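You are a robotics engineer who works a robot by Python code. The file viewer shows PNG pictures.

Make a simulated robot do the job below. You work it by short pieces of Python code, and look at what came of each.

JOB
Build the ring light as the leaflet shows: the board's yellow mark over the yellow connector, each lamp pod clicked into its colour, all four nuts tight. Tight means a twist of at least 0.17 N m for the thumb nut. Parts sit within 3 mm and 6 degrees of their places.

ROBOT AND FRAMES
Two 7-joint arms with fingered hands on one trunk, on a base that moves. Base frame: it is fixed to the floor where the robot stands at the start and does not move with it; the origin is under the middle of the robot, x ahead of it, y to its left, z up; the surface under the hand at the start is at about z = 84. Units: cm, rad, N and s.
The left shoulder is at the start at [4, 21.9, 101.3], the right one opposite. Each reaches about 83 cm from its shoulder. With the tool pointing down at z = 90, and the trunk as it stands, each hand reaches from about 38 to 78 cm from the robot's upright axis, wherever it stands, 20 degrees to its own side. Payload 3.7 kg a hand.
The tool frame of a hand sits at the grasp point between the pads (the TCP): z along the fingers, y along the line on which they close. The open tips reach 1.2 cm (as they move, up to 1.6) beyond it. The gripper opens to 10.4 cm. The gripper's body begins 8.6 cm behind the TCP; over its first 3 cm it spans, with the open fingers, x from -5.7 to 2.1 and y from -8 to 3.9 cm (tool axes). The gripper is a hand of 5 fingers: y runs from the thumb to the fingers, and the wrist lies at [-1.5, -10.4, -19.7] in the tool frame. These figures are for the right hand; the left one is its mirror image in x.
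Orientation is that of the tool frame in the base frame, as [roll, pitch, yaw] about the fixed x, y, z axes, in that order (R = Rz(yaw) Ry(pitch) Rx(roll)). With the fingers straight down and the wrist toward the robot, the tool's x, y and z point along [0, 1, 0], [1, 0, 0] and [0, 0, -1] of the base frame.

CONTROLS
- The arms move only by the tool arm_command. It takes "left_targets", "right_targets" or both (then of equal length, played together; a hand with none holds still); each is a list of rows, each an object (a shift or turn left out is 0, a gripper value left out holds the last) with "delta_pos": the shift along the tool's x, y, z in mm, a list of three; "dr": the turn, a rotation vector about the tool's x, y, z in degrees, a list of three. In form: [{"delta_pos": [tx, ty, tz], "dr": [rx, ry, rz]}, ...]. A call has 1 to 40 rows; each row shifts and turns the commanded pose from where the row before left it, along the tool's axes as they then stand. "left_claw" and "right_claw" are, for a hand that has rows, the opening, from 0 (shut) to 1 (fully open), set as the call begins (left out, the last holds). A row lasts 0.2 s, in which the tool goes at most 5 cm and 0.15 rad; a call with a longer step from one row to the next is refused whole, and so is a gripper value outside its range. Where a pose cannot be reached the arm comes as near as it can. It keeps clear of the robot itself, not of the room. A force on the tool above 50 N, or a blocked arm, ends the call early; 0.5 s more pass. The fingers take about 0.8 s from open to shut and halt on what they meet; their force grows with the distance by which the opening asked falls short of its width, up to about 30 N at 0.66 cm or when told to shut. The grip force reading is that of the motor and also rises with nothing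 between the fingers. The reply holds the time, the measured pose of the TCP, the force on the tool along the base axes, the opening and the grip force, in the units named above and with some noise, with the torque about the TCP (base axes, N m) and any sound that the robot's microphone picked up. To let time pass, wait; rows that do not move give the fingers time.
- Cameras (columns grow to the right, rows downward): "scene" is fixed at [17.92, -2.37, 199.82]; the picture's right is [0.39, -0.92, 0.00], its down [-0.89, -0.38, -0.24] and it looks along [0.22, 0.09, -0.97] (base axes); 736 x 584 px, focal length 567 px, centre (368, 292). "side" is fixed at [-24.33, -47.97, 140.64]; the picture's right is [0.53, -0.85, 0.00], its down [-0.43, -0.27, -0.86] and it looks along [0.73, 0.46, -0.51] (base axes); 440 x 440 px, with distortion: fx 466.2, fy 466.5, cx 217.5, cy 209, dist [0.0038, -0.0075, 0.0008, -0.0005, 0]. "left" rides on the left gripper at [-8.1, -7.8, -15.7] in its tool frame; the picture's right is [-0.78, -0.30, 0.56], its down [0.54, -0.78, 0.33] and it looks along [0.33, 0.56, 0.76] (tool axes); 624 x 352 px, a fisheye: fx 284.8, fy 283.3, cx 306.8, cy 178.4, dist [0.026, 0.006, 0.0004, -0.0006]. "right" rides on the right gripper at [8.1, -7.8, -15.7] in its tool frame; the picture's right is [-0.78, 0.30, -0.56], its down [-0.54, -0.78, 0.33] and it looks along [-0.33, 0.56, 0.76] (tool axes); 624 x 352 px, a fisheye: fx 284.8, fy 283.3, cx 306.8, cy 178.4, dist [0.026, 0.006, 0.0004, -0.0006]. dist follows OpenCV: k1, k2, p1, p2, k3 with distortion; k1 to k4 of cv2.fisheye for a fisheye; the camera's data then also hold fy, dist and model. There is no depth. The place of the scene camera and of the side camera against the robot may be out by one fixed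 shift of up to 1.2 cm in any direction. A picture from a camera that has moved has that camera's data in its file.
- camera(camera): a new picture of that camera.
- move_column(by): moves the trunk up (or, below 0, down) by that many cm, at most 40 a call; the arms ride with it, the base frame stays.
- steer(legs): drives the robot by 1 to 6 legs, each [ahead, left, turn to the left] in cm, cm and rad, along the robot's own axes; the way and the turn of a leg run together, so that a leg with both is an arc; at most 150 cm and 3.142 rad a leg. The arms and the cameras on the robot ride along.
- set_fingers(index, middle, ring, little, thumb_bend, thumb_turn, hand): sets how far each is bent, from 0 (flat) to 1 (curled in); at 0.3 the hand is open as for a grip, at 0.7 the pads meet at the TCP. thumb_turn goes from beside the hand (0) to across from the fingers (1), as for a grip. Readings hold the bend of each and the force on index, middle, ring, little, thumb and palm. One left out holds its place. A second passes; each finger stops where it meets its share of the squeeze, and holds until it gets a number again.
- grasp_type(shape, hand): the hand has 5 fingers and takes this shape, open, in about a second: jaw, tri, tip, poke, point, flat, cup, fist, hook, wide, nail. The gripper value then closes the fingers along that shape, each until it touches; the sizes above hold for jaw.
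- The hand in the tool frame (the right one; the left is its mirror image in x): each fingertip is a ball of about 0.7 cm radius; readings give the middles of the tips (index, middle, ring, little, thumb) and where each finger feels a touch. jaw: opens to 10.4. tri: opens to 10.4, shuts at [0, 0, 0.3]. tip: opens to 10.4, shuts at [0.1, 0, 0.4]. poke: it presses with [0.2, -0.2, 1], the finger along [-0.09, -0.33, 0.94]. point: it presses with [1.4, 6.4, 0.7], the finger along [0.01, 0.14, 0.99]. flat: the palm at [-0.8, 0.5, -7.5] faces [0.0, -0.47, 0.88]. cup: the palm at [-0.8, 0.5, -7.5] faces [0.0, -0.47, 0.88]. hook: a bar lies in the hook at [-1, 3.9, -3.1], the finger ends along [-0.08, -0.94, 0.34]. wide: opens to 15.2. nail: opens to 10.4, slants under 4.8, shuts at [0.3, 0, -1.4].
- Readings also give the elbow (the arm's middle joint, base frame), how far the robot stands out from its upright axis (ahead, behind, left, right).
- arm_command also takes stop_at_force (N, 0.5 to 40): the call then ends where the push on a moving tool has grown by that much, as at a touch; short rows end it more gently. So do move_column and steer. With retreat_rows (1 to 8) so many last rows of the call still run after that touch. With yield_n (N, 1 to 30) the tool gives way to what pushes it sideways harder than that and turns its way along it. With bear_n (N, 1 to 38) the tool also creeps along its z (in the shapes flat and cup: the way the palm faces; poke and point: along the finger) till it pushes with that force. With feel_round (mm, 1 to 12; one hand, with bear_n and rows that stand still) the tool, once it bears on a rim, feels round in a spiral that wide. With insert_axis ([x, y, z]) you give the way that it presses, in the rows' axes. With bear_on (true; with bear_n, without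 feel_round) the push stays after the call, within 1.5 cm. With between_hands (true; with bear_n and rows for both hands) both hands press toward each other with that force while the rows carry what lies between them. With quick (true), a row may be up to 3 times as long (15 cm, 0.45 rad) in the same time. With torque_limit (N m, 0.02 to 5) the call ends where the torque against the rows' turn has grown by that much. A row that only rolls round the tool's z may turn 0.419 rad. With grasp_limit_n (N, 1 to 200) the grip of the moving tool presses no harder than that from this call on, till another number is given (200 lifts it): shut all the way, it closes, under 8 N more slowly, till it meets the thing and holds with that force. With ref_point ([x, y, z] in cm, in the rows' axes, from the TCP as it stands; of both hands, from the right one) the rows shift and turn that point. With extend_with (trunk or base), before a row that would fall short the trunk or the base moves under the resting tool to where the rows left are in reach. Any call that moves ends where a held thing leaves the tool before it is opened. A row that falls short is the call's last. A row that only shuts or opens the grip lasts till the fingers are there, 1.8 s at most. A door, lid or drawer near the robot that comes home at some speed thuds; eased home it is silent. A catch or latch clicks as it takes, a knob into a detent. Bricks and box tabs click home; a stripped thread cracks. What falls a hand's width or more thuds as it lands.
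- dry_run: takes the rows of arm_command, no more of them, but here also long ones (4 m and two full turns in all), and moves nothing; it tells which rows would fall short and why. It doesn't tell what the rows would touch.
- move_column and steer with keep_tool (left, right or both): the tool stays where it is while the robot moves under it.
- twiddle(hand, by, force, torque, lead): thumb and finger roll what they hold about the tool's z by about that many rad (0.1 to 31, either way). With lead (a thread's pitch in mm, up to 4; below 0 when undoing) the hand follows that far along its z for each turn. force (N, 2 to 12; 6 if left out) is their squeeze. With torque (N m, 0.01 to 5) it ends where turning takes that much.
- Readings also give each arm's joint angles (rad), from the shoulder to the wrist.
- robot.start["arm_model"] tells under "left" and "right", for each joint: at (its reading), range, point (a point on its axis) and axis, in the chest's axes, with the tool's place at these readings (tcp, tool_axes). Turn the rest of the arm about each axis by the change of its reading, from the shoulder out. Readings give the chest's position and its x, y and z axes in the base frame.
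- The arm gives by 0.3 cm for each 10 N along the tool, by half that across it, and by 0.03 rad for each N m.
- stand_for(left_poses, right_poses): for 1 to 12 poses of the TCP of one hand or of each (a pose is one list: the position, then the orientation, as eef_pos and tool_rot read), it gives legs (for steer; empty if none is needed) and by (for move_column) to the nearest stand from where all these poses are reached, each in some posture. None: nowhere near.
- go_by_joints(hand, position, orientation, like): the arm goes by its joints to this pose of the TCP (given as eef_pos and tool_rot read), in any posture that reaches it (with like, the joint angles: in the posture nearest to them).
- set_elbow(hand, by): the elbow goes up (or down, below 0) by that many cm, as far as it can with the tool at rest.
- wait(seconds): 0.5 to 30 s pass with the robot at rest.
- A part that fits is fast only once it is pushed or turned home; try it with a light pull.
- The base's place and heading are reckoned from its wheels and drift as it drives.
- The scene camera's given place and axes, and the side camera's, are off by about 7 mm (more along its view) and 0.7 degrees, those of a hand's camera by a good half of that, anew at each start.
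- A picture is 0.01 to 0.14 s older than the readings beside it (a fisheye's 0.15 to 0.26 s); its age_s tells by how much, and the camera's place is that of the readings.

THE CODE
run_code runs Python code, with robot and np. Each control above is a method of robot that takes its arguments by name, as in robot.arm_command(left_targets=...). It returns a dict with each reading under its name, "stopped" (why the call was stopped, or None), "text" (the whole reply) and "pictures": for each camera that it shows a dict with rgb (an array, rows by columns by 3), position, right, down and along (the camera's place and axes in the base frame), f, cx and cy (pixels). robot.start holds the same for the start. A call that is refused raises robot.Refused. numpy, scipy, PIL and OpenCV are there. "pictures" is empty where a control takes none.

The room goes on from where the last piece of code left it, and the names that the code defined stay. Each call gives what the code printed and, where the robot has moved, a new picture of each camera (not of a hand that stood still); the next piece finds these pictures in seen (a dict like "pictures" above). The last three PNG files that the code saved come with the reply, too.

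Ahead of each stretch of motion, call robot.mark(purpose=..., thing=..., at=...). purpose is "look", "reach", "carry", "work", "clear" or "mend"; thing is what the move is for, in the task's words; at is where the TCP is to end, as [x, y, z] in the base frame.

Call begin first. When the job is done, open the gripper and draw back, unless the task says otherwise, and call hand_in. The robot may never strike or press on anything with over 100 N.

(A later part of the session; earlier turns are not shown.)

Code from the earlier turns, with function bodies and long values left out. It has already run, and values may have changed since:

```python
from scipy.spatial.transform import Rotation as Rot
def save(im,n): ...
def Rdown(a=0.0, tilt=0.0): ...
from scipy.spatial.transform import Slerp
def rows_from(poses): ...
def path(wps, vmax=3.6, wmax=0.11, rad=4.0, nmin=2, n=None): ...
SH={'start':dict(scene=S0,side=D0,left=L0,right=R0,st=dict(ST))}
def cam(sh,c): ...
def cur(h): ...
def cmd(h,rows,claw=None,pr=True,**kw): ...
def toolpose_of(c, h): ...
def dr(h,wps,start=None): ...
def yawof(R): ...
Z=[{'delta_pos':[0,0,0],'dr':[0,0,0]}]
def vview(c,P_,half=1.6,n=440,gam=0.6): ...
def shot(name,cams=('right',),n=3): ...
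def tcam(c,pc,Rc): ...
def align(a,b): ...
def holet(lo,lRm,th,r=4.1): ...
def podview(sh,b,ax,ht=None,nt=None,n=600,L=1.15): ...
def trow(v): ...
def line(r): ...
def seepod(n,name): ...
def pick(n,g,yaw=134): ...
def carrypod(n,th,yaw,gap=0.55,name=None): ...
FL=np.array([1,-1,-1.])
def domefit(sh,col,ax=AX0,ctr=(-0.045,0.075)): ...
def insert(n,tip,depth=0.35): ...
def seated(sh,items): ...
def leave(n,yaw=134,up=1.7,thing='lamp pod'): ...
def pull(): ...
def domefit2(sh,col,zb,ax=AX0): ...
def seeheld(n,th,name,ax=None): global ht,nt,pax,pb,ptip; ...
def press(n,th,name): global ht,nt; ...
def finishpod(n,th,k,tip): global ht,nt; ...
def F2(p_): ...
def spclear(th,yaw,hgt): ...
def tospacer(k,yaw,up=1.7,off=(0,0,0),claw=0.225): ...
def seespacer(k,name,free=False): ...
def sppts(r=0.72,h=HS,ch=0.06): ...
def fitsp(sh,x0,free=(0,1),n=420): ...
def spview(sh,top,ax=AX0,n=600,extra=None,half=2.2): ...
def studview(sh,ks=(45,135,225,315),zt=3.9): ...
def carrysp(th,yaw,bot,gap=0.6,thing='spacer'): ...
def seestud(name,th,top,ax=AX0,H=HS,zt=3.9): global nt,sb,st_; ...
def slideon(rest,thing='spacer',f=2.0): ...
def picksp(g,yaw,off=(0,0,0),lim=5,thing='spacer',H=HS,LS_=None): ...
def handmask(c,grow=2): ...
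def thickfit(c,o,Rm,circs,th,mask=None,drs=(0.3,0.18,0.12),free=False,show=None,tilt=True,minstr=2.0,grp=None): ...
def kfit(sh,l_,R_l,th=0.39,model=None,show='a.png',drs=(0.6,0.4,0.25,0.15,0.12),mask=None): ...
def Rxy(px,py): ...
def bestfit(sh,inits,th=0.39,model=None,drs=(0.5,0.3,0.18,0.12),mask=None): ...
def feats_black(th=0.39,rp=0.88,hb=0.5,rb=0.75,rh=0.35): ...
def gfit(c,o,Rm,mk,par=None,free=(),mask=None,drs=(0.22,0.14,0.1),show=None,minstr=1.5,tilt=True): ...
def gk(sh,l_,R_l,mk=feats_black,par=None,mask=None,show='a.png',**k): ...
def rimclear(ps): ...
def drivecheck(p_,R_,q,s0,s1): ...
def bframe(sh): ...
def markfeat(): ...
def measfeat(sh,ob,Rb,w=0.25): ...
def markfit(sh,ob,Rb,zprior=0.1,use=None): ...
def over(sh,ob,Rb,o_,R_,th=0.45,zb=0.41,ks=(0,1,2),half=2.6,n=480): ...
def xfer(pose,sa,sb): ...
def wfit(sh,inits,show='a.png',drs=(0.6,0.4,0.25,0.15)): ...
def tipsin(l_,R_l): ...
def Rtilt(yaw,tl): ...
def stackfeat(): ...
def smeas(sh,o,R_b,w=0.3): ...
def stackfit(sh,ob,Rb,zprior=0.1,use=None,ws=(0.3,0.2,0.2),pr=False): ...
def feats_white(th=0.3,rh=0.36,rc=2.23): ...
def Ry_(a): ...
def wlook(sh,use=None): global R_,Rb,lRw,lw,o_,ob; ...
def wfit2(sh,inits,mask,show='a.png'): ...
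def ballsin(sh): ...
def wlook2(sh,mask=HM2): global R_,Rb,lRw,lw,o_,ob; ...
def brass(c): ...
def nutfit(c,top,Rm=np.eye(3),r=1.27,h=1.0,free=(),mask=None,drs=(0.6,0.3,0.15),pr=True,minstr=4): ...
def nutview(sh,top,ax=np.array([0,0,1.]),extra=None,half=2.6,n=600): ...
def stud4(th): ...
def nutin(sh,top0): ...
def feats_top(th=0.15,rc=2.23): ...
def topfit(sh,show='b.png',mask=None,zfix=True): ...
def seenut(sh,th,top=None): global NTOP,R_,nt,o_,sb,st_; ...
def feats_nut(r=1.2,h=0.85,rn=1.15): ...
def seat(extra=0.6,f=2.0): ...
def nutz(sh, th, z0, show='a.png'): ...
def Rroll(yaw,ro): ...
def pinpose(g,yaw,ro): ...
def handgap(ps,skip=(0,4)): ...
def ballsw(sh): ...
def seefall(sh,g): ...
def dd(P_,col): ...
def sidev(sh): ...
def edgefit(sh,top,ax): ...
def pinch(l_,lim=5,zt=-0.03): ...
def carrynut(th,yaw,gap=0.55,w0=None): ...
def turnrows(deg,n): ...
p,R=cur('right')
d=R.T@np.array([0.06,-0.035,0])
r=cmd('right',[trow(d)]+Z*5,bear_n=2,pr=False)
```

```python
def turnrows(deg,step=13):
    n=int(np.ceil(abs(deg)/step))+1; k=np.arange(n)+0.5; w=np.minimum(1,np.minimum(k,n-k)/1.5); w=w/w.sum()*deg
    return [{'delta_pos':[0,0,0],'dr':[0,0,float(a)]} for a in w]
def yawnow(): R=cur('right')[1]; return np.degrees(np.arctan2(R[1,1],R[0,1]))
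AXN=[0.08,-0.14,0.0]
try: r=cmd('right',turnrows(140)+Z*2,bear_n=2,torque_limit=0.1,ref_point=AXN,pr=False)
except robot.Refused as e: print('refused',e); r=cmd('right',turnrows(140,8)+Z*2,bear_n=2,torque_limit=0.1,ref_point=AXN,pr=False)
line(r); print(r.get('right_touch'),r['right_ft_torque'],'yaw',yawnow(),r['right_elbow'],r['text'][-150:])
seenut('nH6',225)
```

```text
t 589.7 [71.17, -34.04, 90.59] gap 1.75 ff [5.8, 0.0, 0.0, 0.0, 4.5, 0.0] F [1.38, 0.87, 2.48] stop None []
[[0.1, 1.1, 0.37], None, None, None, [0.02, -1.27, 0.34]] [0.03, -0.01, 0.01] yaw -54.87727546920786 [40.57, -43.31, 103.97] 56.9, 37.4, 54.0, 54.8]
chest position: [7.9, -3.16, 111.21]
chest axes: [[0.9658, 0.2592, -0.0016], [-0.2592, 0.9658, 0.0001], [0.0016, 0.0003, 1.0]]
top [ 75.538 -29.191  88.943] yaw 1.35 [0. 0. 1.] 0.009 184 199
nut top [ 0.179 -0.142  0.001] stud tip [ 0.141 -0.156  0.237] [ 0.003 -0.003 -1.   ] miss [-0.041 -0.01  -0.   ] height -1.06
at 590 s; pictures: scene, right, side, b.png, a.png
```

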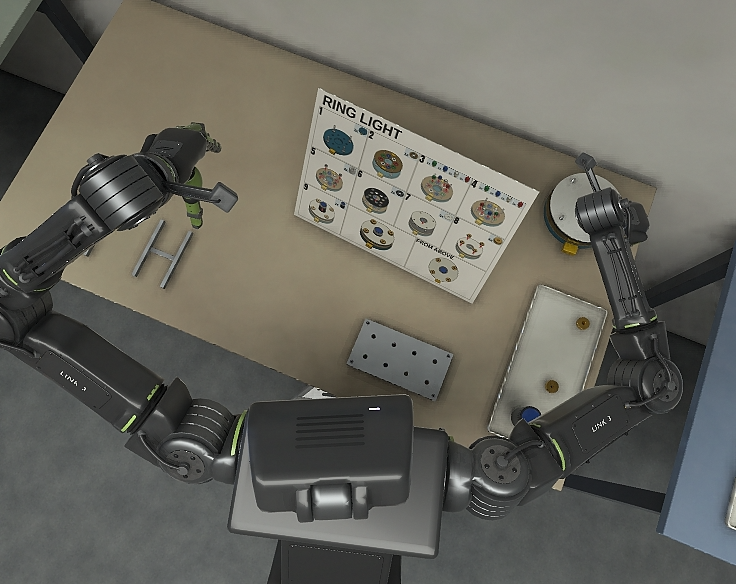

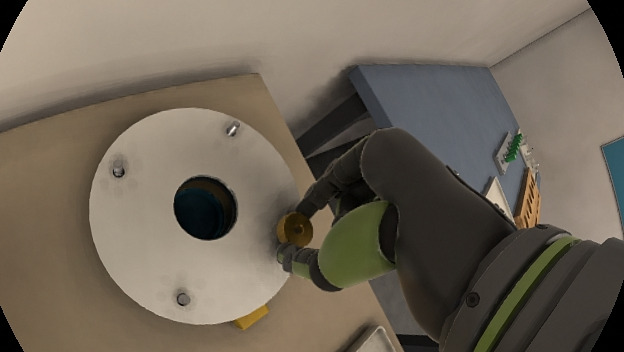

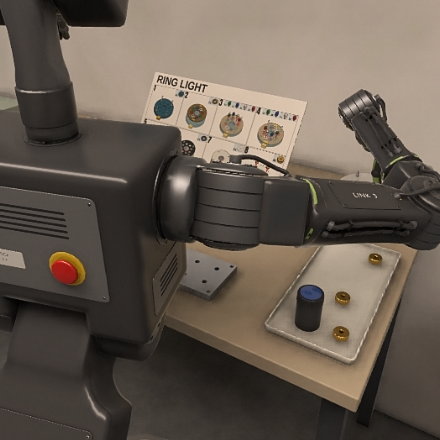

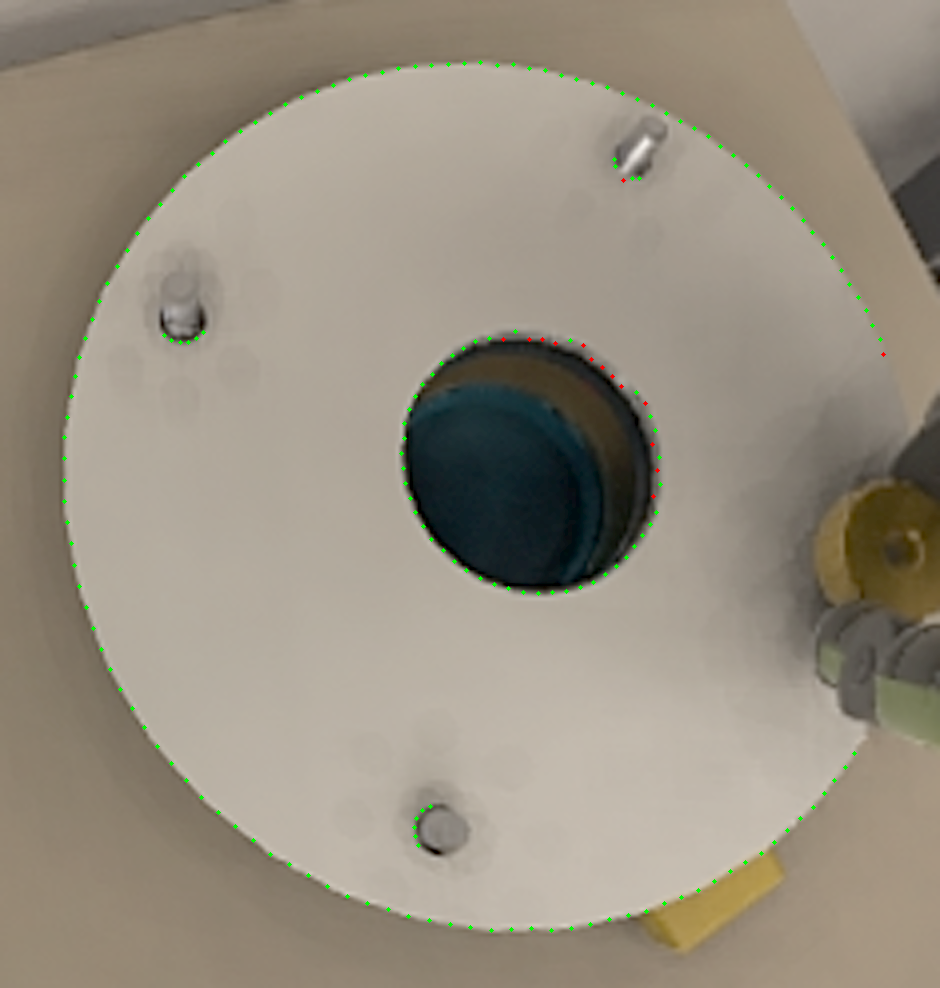

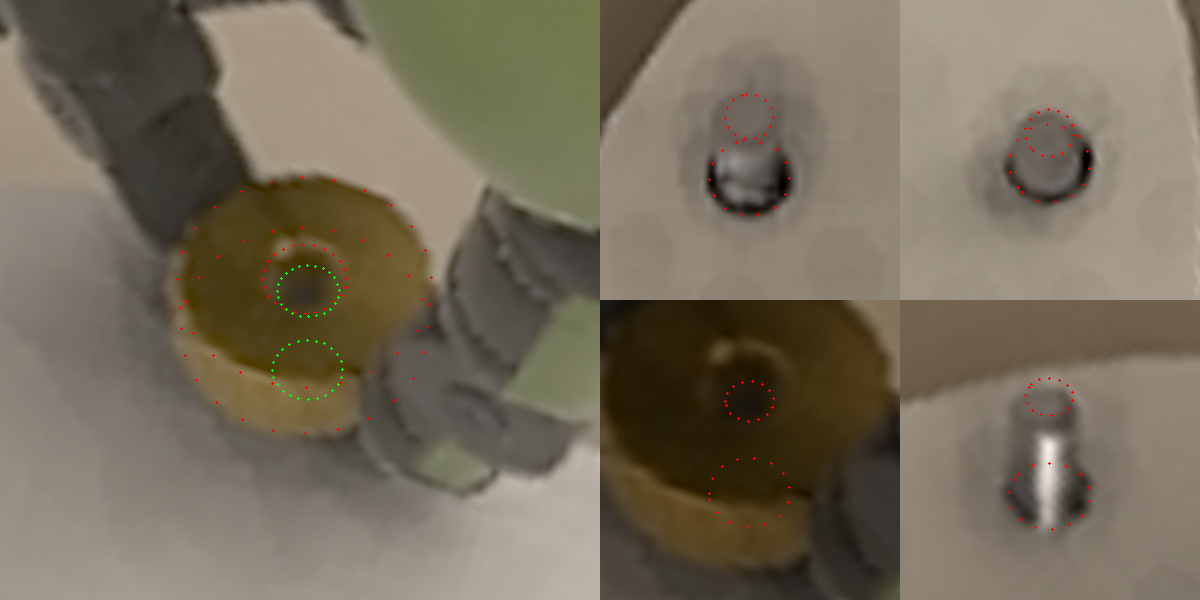

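```python
import inspect
shot('k0',cams=('right','scene','side'),n=3)
```

```text
at 590 s; pictures: none, as the robot has not moved
```

```python
o_,R_=topfit('k0'); h_,l_=nutz('k0',225,1.65)
save(np.hstack([cam('k0','scene')['rgb'][:440],cam('k0','side')['rgb']]),'c.png')
```

```text
top [ 75.538 -29.191  88.942] yaw 1.35 [0. 0. 1.] 0.008 184 199
nut top over disc 1.68 side miss 0.06 in tool [ 0.183 -0.114  0.002] disc in tool z 1.69
at 590 s; pictures: b.png, a.png, c.png
```

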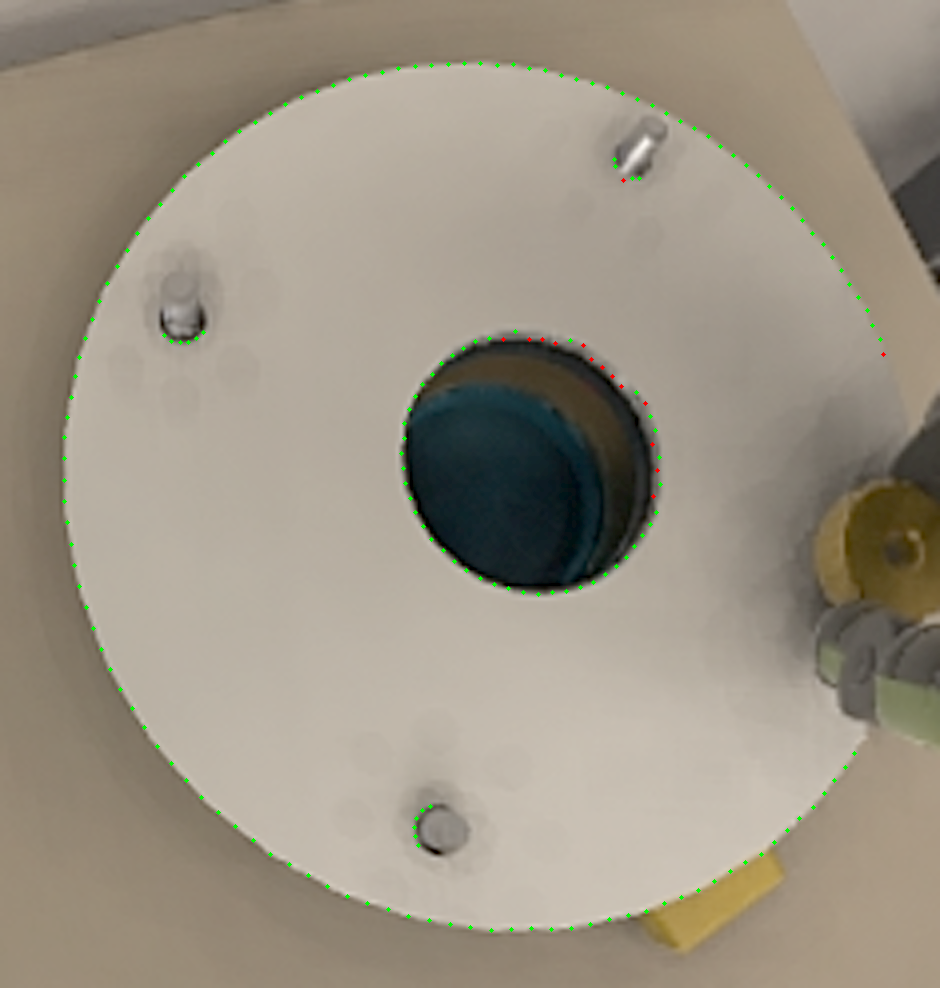

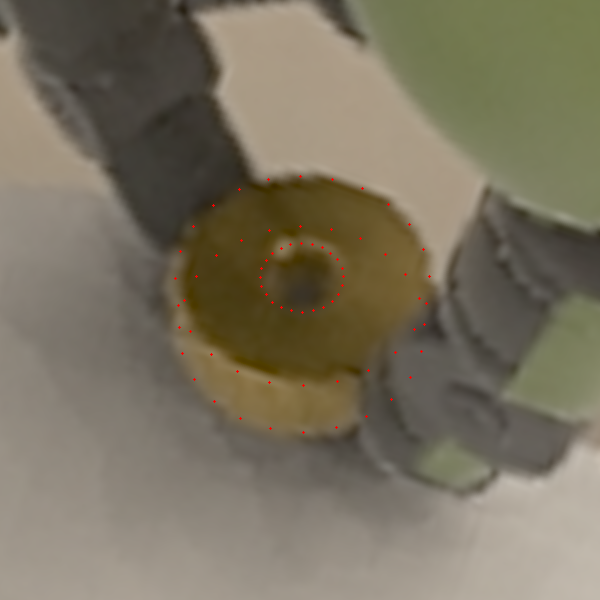

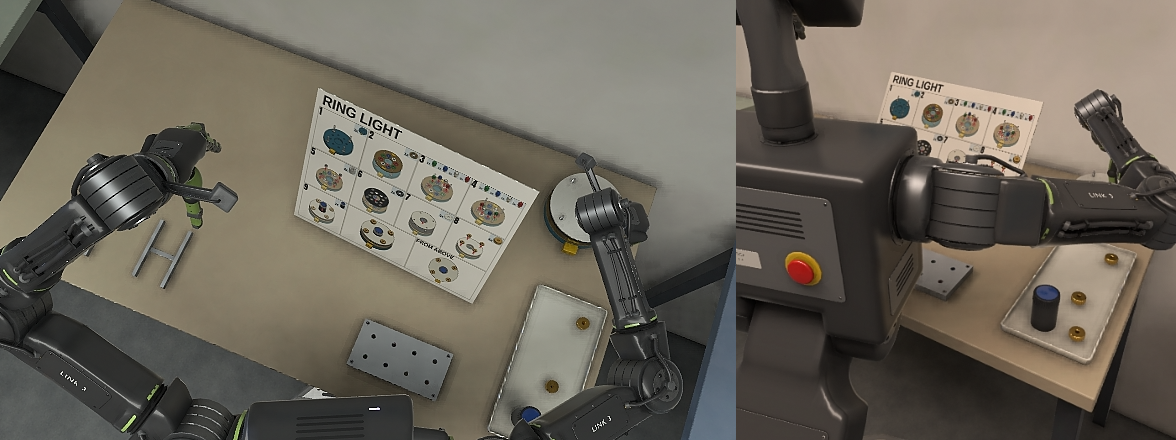

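```python
AXN=[0.16,-0.12,0.0]
def swing(yaw,claw=0.38,dz=0.0,ax=None):
    p,R=cur('right'); ax=np.array(AXN if ax is None else ax); c_=p+R@ax; Rt=Rdown(yaw); pt=c_-Rt@np.array([0.02,0,0])+[0,0,dz]
    a=yaw-yawnow(); rows=turnrows(-a,step=15); k=np.r_[0,np.cumsum([r_['dr'][2] for r_ in rows])]/(-a)
    sl=Slerp([0,1],Rot.from_matrix(np.array([R,Rt]))); ps=[]
    for u in k:
        Ru=sl(min(u,1)).as_matrix(); ps.append((c_+[0,0,dz*u]-Ru@((1-u)*ax+u*np.array([0.02,0,0])),Ru))
    ps=[(p,R)]+ps[1:]
    return ps,pt
ps,pt=swing(86)
print(handgap(ps),dr('right',[ps[len(ps)//2],ps[-1]]))
robot.mark(purpose='work',thing='thumb nut',at=[float(v) for v in pt])
r=cmd('right',Z*2+rows_from(ps)+Z*2,claw=0.38,pr=False); line(r); print(r.get('right_touch'),r['right_fingertips'])
shot('k1',n=4); o_,R_=topfit('k1'); h_,l_=nutz('k1',225,1.65)
```

```text
{'table': 6.8, 'stack': 0.7, 'studs': 1.4, 'conn': 4.3, 'tray': 11.4, 'leaf': 4.9} every row is in reach
t 593.9 [71.13, -33.88, 90.53] gap 3.66 ff [0.1, 0.1, 0.1, 0.1, 0.0, 0.1] F [-0.37, 0.11, 0.2] stop None []
None [[0.07, 2.67, 0.53], [-0.8, -0.38, -4.65], [-2.51, -0.65, -5.42], [-3.67, -0.74, -6.19], [0.03, -2.77, 0.3]]
top [ 75.341 -29.408  88.8  ] yaw 1.13 [0. 0. 1.] 0.017 69 76
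nut top over disc 1.88 side miss 0.02 in tool [ 0.064 -0.046 -0.246] disc in tool z 1.64
at 594 s; pictures: scene, right, side, b.png, a.png
```

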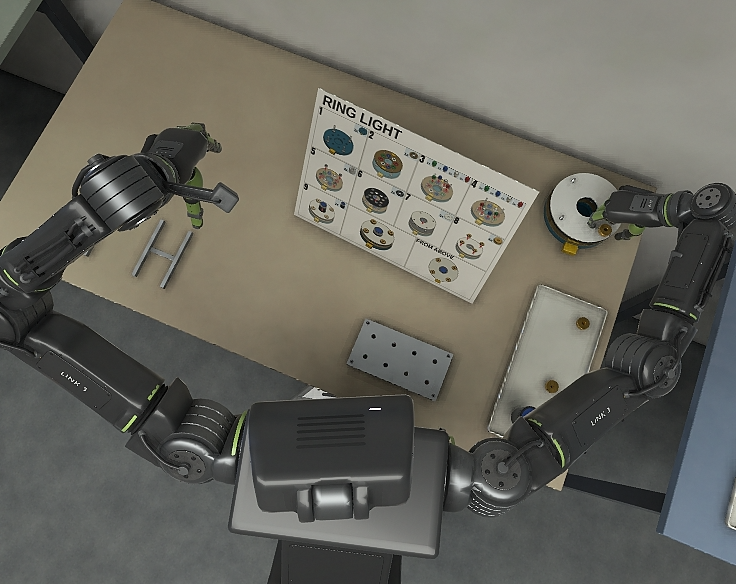

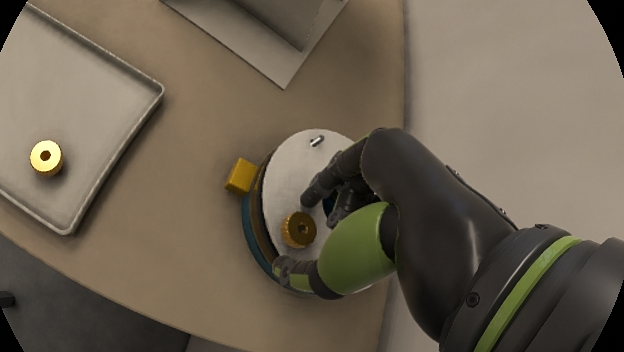

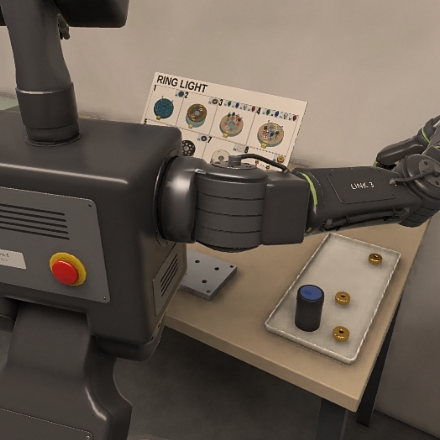

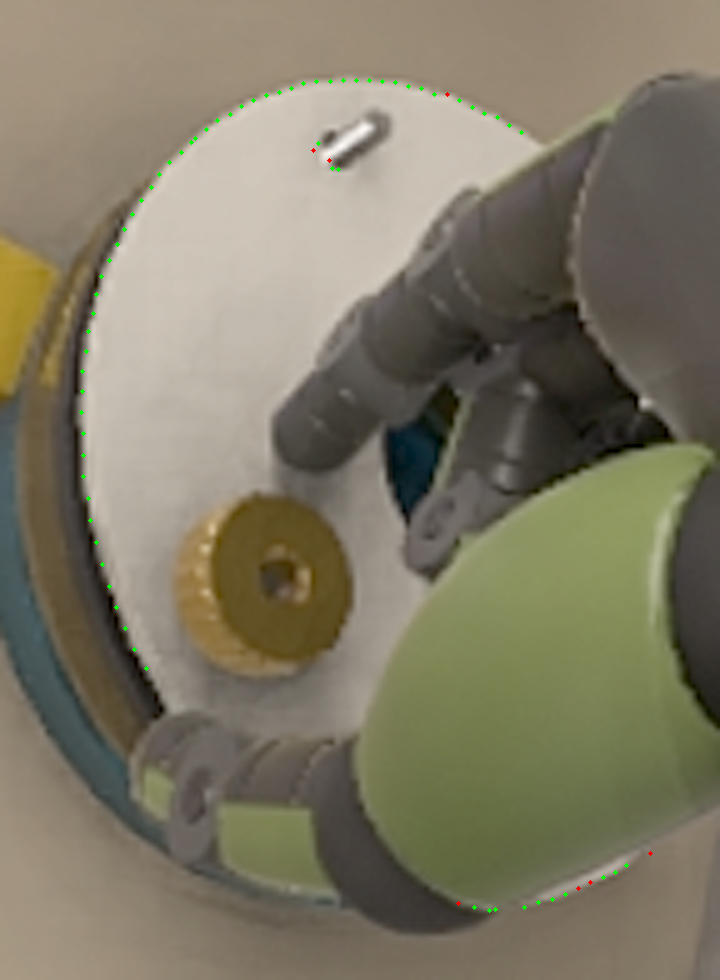

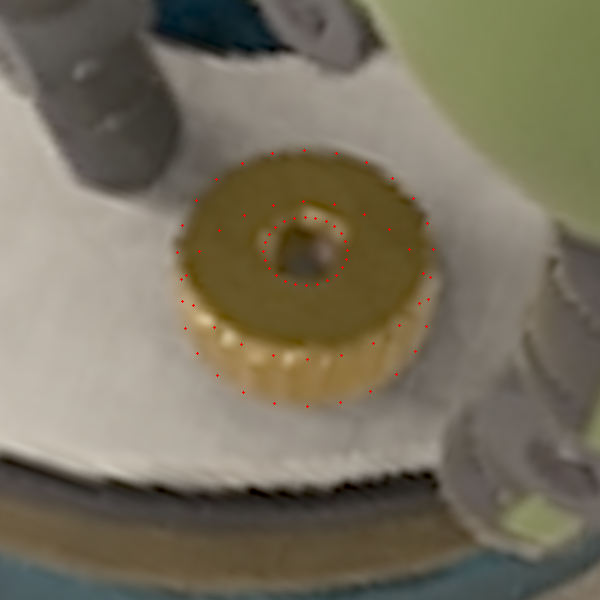

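```python
ks=list(SH.keys())[-8:]; print(ks)
ims=[]
for k in ks:
    try:
        if 'right' not in SH[k]: continue
        pc,Rc=toolpose_of(SH[k]['right'],'right'); print(k,pc,np.degrees(np.arctan2(Rc[1,1],Rc[0,1])))
        o_,R_=topfit(k,show=None); h_,l_=nutz(k,225,1.8,show=None); ims.append(nutview(k,l_,half=2.2,n=370))
    except Exception as e: print(k,e)
while len(ims)<8: ims.append(np.zeros_like(ims[0]))
save(np.vstack([np.hstack(ims[:4]),np.hstack(ims[4:8])]),'a.png')
```

```text
['nH1', 'nH2', 'nH3', 'nH4', 'nH5', 'nH6', 'k0', 'k1']
nH1 [ 61.363 -33.919  85.418] 55.099687443897665
top [ 74.782 -29.743  89.076] yaw -0.21 [0. 0. 1.] 0.023 43 52
nut top over disc 1.80 side miss 0.00 in tool [-7.503  4.99  -5.473] disc in tool z -3.67
nH2 [ 71.452 -33.623  91.823] 84.95438020721747
top [ 75.599 -29.255  88.758] yaw 1.31 [0. 0. 1.] 0.019 75 88
nut top over disc 1.95 side miss 0.34 in tool [-0.098 -0.373  1.116] disc in tool z 3.07
nH3 [ 71.253 -33.687  90.917] 84.95229603961134
top [ 75.429 -29.358  88.8  ] yaw 1.19 [0. 0. 1.] 0.019 73 87
nut top over disc 2.18 side miss 0.00 in tool [ 0.1   -0.157 -0.063] disc in tool z 2.12
nH4 [ 71.315 -33.684  90.553] 84.92446270271844
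top [ 75.496 -29.364  88.73 ] yaw 1.23 [0. 0. 1.] 0.017 68 82
nut top over disc 1.92 side miss 0.02 in tool [ 0.077 -0.184 -0.101] disc in tool z 1.82
nH5 [ 71.193 -33.694  90.57 ] 84.90458562795806
top [ 75.343 -29.382  88.871] yaw 1.32 [0. 0. 1.] 0.024 64 80
nut top over disc 1.92 side miss 0.02 in tool [ 0.1   -0.202 -0.22 ] disc in tool z 1.70
nH6 [ 71.232 -33.887  90.629] -54.88619221721044
top [ 75.538 -29.191  88.943] yaw 1.35 [0. 0. 1.] 0.009 184 199
nut top over disc 1.64 side miss 0.03 in tool [ 0.16  -0.138  0.044] disc in tool z 1.69
k0 [ 71.232 -33.887  90.629] -54.88619221721044
top [ 75.538 -29.191  88.942] yaw 1.35 [0. 0. 1.] 0.008 184 199
nut top over disc 1.65 side miss 0.03 in tool [ 0.16  -0.138  0.039] disc in tool z 1.69
k1 [ 71.124 -33.851  90.436] 86.12856081817175
top [ 75.341 -29.408  88.8  ] yaw 1.13 [0. 0. 1.] 0.017 69 76
nut top over disc 1.88 side miss 0.03 in tool [ 0.057 -0.053 -0.241] disc in tool z 1.64
at 594 s; pictures: a.png
```

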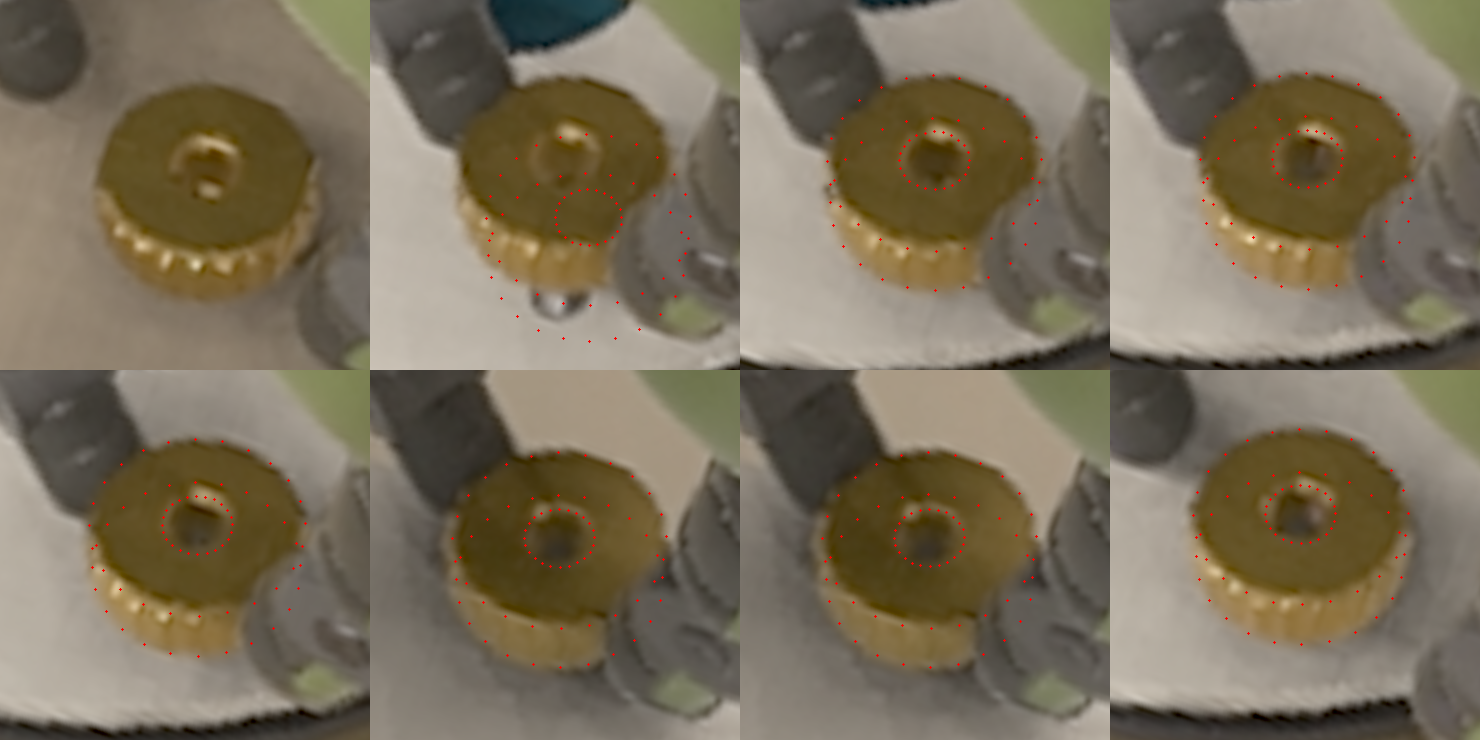

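```python
def grab(l_,lim=5,dz=0.0,n=4):
    d=np.array([l_[0]-0.03,l_[1],dz]); r=cmd('right',[trow(d)]+Z*n,claw=0.0,grasp_limit_n=lim,pr=False)
    ff=r['right_finger forces']; print('  pinch',r['right_eef_pos'],'gap',r['right_finger_gap'],ff,'F',r.get('right_mean force'),'tips',r['right_fingertips'][0],r['right_fingertips'][4])
    assert ff[0]>0.4*lim and ff[4]>0.4*lim and r['right_finger_gap']>1.5; return r
p,R=cur('right'); robot.mark(purpose='work',thing='thumb nut',at=[float(v) for v in p])
r=grab(np.array([0.06,-0.05,0]))
tp=np.array(r['right_fingertips']); AXN=[0.08,float((tp[0,1]+tp[4,1])/2),0.0]; print(AXN)
r=cmd('right',turnrows(145)+Z*2,bear_n=2,torque_limit=0.1,ref_point=AXN,pr=False); line(r); print(r['right_ft_torque'],yawnow(),r.get('right_touch'))
shot('k2',n=4); o_,R_=topfit('k2',show=None); h_,l_=nutz('k2',225,1.65)
```

```text
pinch [71.25, -33.72, 90.55] gap 1.91 [5.9, 0.0, 0.0, 0.0, 3.1, 0.0] F [0.41, 2.72, 0.06] tips [-0.03, 1.57, 0.37] [0.04, -1.92, 0.14]
[0.08, -0.17499999999999993, 0.0]
t 599.3 [71.07, -34.21, 90.21] gap 1.81 ff [2.6, 0.1, 0.0, 0.0, 3.5, 0.1] F [0.09, 1.13, 1.19] stop None []
[0.0, 0.0, 0.02] -59.175133763435426 [[0.2, 0.84, 0.48], None, None, None, [0.21, -1.41, 0.31]]
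top [ 75.525 -29.22   88.757] yaw 1.36 [0. 0. 1.] 0.01 185 200
nut top over disc 1.61 side miss 0.04 in tool [ 0.4   -0.329 -0.122] disc in tool z 1.49
at 599 s; pictures: scene, right, side, a.png
```

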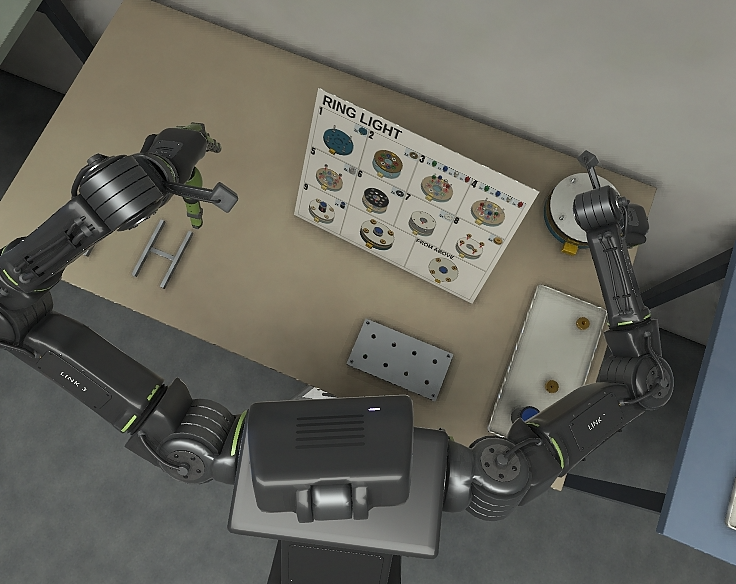

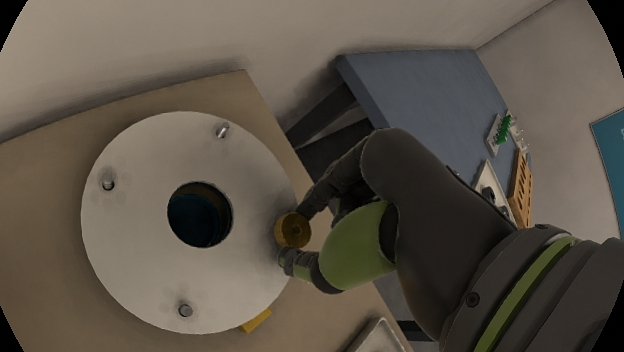

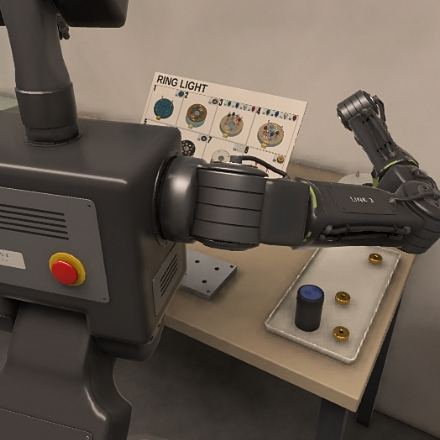

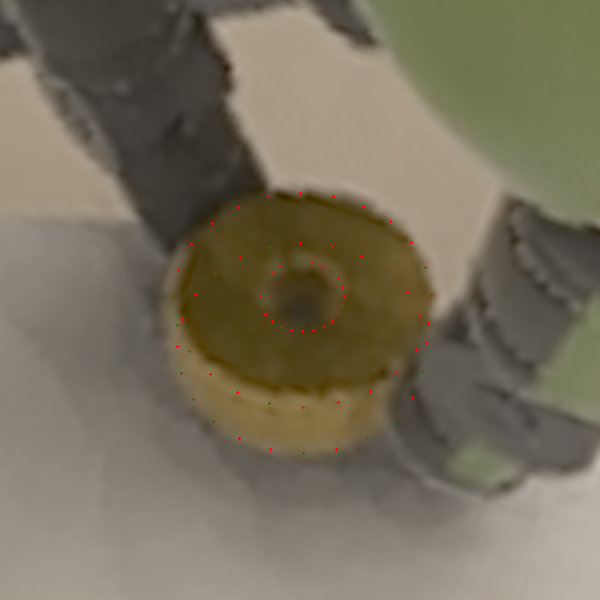

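```python
NS=[0]; HL=[]
def look(th,z0):
    global o_,R_
    NS[0]+=1; k='s%d'%NS[0]; shot(k,n=3)
    import io,contextlib
    with contextlib.redirect_stdout(io.StringIO()):
        o_,R_=topfit(k,show=None); h,l=nutz(k,th,z0,show=None)
    pc,Rc=toolpose_of(SH[k]['right'],'right'); dz=(Rc.T@(holet(o_,R_,th,6.2)-pc))[2]
    print(k,'yaw %.0f top %.2f'%(yawnow(),h),'l',l,'disc z %.2f'%dz,'disc',o_,'%.1f'%yawof(R_)); HL.append((k,th,yawnow(),h)); return k,h,l,dz
def back(yaw,l,dz,want,claw=0.38):
    ps,pt=swing(yaw,dz=want-dz,ax=[l[0],l[1],0]); hg=handgap(ps); assert hg['leaf']>2.5,hg
    robot.mark(purpose='work',thing='thumb nut',at=[float(v) for v in pt])
    r=cmd('right',Z+rows_from(ps)+Z,claw=claw,pr=False); 
    if r['stopped'] or r.get('right_touch') and any(r['right_touch']): line(r); print(r.get('right_touch'))
    return r
def stroke(l,deg,dz=0.0,lim=5,tl=0.1,step=13,lead=0.11):
    r=grab(l,lim=lim,dz=dz); tp=np.array(r['right_fingertips']); a=[0.05,float(0.5*(tp[0,1]+tp[4,1])/2),0.0]; y0=yawnow()
    rows=turnrows(deg,step=step)
    for w in rows: w['delta_pos']=[0,0,float(lead*10*w['dr'][2]/360)]
    r=cmd('right',rows+Z,torque_limit=tl,ref_point=a,pr=False); line(r); print('  torque',r['right_ft_torque'],'turned %.0f'%((y0-yawnow())%360)); return r
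l,dz=l_*0.7,1.49
for i in range(2):
    back(86,l,dz,1.6); k,h,l,dz=look(225,1.8)
    r=stroke(l,145,dz=0.0)
    k,h,l,dz=look(225,1.55)
    if r['stopped']: break
    l=l*0.7
save(np.hstack([nutview(k,l/0.7,half=2.5,n=500)]),'a.png')
```

```text
s1 yaw 86 top 1.77 l [ 0.054 -0.07  -0.359] disc z 1.41 disc [ 75.417 -29.547  88.893] 2.6
  pinch [71.17, -33.99, 90.32] gap 1.85 [5.8, 0.0, 0.0, 0.0, 4.1, 0.0] F [-0.3, 1.4, 0.3] tips [0.08, 1.82, 0.45] [0.01, -1.58, 0.32]
t 608.4 [71.13, -33.86, 90.35] gap 1.81 ff [4.4, 0.2, 0.1, 0.0, 5.7, 0.0] F [0.2, 2.8, 0.0] stop None []
  torque [-0.01, -0.02, 0.05] turned 145
s2 yaw -59 top 1.54 l [ 0.049 -0.007 -0.062] disc z 1.48 disc [ 75.579 -29.238  88.737] 1.1
s3 yaw 86 top 1.77 l [ 0.034 -0.094 -0.099] disc z 1.67 disc [ 75.457 -29.404  88.579] 1.8
  pinch [71.08, -33.9, 90.28] gap 1.99 [6.3, 0.1, 0.1, 0.0, 4.3, 0.0] F [-0.22, 1.7, 0.32] tips [0.01, 1.8, 0.41] [0.05, -1.69, 0.25]
t 617.4 [70.97, -34.02, 90.36] gap 1.87 ff [4.7, 0.1, 0.0, 0.0, 5.0, 0.0] F [2.2, 1.6, -0.2] stop None []
  torque [0.02, 0.0, -0.04] turned 146
s4 yaw -60 top 1.54 l [ 0.219 -0.     0.088] disc z 1.62 disc [ 75.436 -29.222  88.746] 1.0
at 617 s; pictures: scene, right, side, a.png
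```

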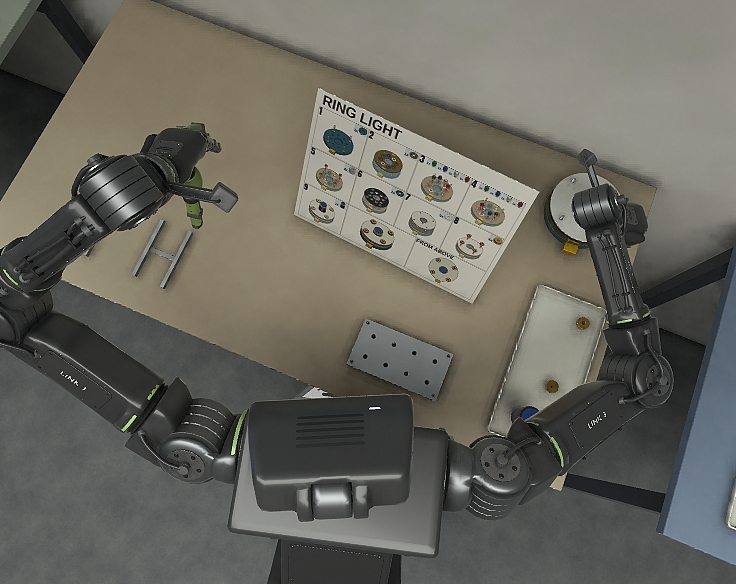

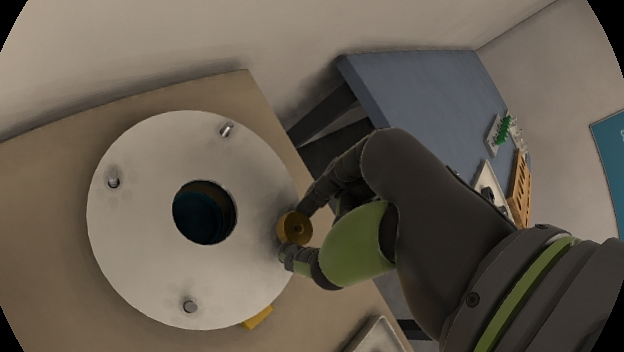

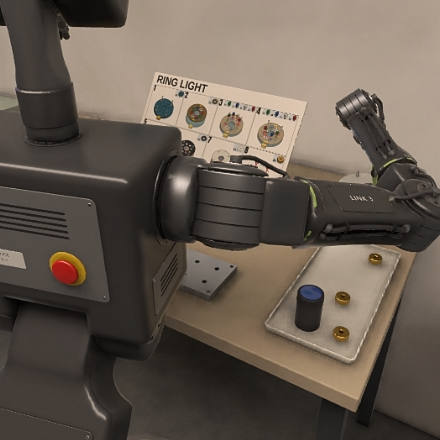

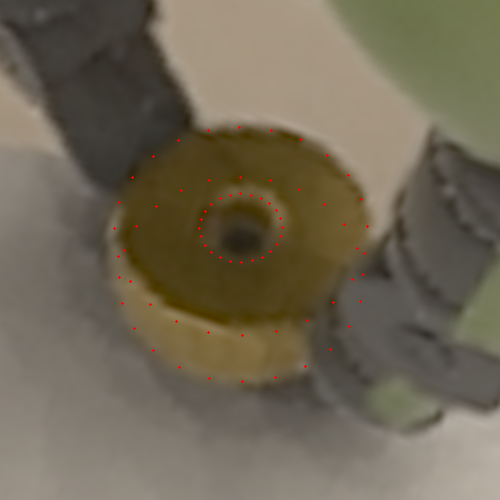

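```python
IX=np.array([0.07,2.67,0.53+0.7])
def overnut(th,yaw,top,nutw=None,clear_=0.45,claw=0.38,a0=None):
    p,R=cur('right'); Rt=Rdown(yaw); g=(holet(o_,R_,th,6.2) if nutw is None else np.array(nutw)); g=np.r_[g[:2],88.75+top]
    pt=g+[0,0,clear_]-Rt@(IX+[0.8,0,0]); y0=yawnow()
    w=[(np.r_[p[:2],pt[2]+0.2],Rdown(y0+0.25*(yaw-y0))),(pt,Rt)]
    ps=path([(p,R)]+w,vmax=1.2,wmax=0.2,rad=0.6); return ps,w,pt
ps,w,pt=overnut(225,25,1.62,nutw=[71.16,-33.8]); print(len(ps),handgap(ps),dr('right',w)); 
for p_,R_t in ps: print(p_,p_+R_t@IX)
```

```text
11 {'table': 6.6, 'stack': 0.5, 'studs': 0.9, 'conn': 4.0, 'tray': 10.7, 'leaf': 4.2} every row is in reach
[ 70.97 -34.02  90.36] [ 72.381 -36.291  89.137]
[ 70.97  -34.02   90.527] [ 72.454 -36.244  89.303]
[ 70.97  -34.02   91.232] [ 72.745 -36.017  90.005]
[ 70.936 -34.051  92.093] [ 73.055 -35.677  90.863]
[ 70.668 -34.295  92.218] [ 73.055 -35.493  90.988]
[ 70.349 -34.586  92.183] [ 72.919 -35.312  90.953]
[ 70.031 -34.876  92.149] [ 72.692 -35.106  90.919]
[ 69.713 -35.166  92.115] [ 72.369 -34.891  90.885]
[ 69.394 -35.456  92.081] [ 71.952 -34.686  90.851]
[ 69.163 -35.667  92.056] [ 71.59  -34.554  90.826]
[ 69.108 -35.717  92.05 ] [ 71.498 -34.525  90.82 ]
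at 617 s; pictures: scene, side
```

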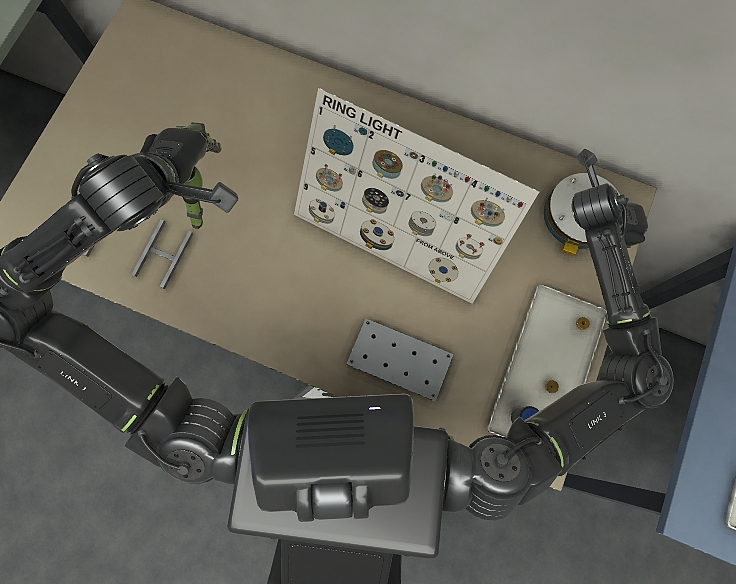

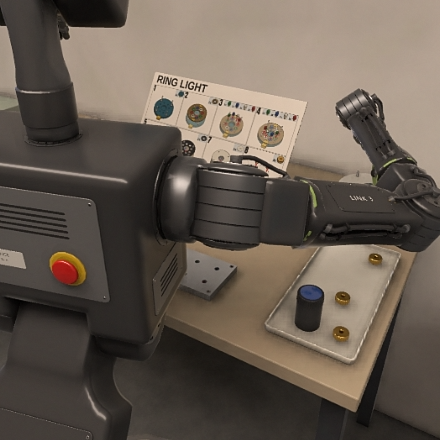

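```python
def overnut(th,yaw,top,nutw=None,clear_=0.45):
    p,R=cur('right'); Rt=Rdown(yaw); g=(holet(o_,R_,th,6.2) if nutw is None else np.array(nutw)); g=np.r_[g[:2],88.75+top]
    pt=g+[0,0,clear_]-Rt@(IX+[0.8,0,0]); y0=yawnow()
    w=[(np.r_[p[:2],pt[2]+0.15],Rdown(y0+0.3*(yaw-y0))),(pt,Rt)]
    ps=path([(p,R)]+w,vmax=1.0,wmax=0.135,rad=0.6); return ps,w,pt
ps,w,pt=overnut(225,25,1.62,nutw=[71.16,-33.8]); print(len(ps))
robot.mark(purpose='work',thing='thumb nut',at=[float(v) for v in pt])
r=cmd('right',Z+rows_from(ps)+Z,claw=0.38,pr=False); line(r); print(r['right_fingertips'],r.get('right_touch'))
shot('k5',n=4); o_,R_=topfit('k5',show=None); h_,l_=nutz('k5',225,1.62,show=None)
pc,Rc=toolpose_of(SH['k5']['right'],'right'); q=tcam(cam('k5','right'),pc,Rc)
im,to,a=vview(q,l_*FL,half=3.0,n=600); save(im,'a.png')
```

```text
15
t 621.6 [69.25, -35.74, 92.16] gap 3.78 ff [0.0, 0.0, 0.0, 0.0, 0.0, 0.0] F [0.3, 0.0, -0.6] stop None []
[[-0.02, 2.7, 0.41], [-0.94, -0.41, -4.75], [-2.48, -0.74, -5.58], [-3.63, -0.81, -6.23], [-0.01, -2.68, 0.32]] None
top [ 75.345 -29.232  88.948] yaw 2.31 [0. 0. 1.] 0.022 136 174
nut top over disc 1.60 side miss 0.09 in tool [0.873 2.561 1.606] disc in tool z 3.21
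at 622 s; pictures: scene, right, side, a.png
```

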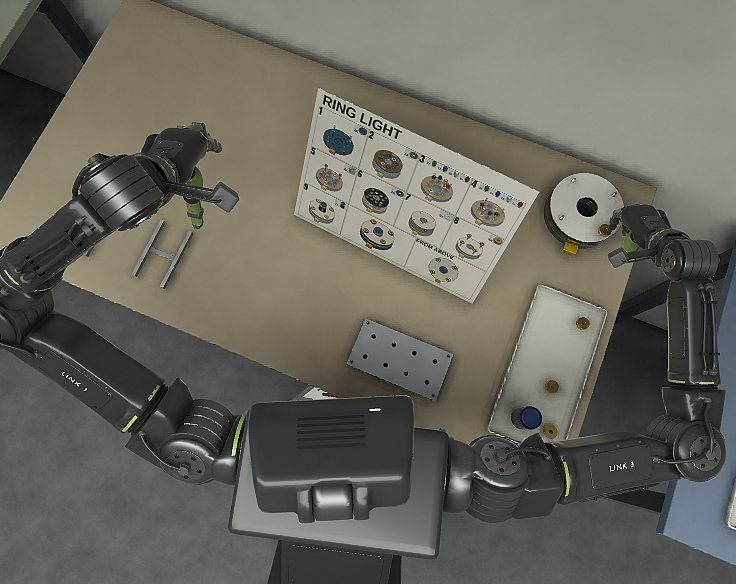

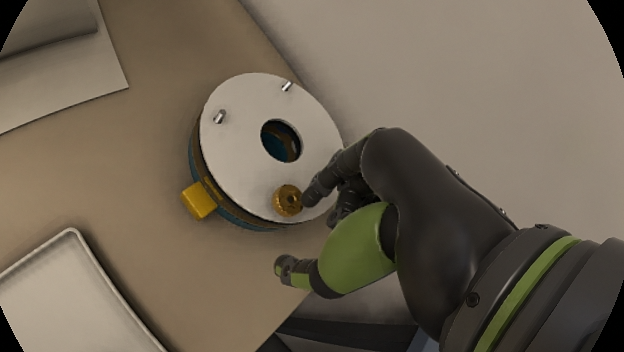

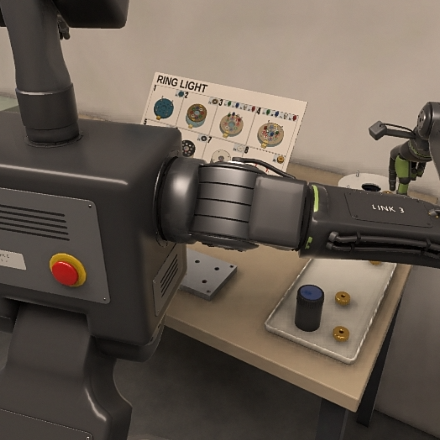

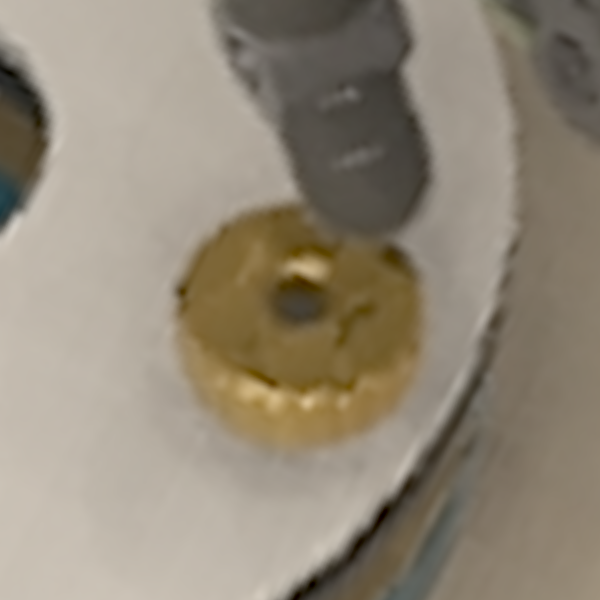

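```python
def crankrows(l,turns,rho=0.83,per=15,lead_in=3,tipxy=(0.03,2.69)):
    v=np.array(tipxy)-l[:2]; f0=np.arctan2(v[1],v[0]); u0=rho*np.array([np.cos(f0),np.sin(f0)])
    rows=[trow([*(u0-v),0])]+Z*(lead_in-1) if lead_in else []
    n=int(round(turns*per))+1; k=np.arange(n)+0.5; w=np.minimum(1,np.minimum(k,n-k)/1.5); f=f0+np.r_[0,np.cumsum(w)]/w.sum()*turns*2*np.pi
    Q=rho*np.c_[np.cos(f),np.sin(f)]
    return rows+[trow([*d,0]) for d in np.diff(Q,axis=0)]
rows=crankrows(l_,2.0)+Z; print(len(rows))
p,R=cur('right'); robot.mark(purpose='work',thing='thumb nut',at=[float(v) for v in p-[0,0,0.7]])
r=cmd('right',rows,bear_n=3,pr=False); line(r); print(r['right_fingertips'],r.get('right_touch'))
def lookc(k,th,z0):
    global o_,R_
    shot(k,n=4); o_,R_=topfit(k,show=None); h_,l_=nutz(k,th,z0,show=None)
    pc,Rc=toolpose_of(SH[k]['right'],'right'); q=tcam(cam(k,'right'),pc,Rc)
    im,to,a=vview(q,l_*FL,half=3.0,n=600); save(np.hstack([im,nutview(k,l_,half=3.0)]),'a.png'); return h_,l_
h_,l_=lookc('k6',225,1.45)
```

```text
35
t 629.0 [69.21, -35.59, 90.56] gap 3.69 ff [0.1, 0.0, 0.0, 0.0, 0.1, 0.0] F [-0.6, 0.4, 0.7] stop None []
[[-0.02, 2.7, 0.41], [-0.94, -0.41, -4.75], [-2.48, -0.74, -5.58], [-3.63, -0.81, -6.23], [-0.01, -2.68, 0.32]] None
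top [ 75.259 -29.202  88.52 ] yaw -0.21 [0. 0. 1.] 0.058 11 27
nut top over disc 1.99 side miss 0.04 in tool [ 1.116  2.354 -0.062] disc in tool z 1.92
at 629 s; pictures: scene, right, side, a.png
```

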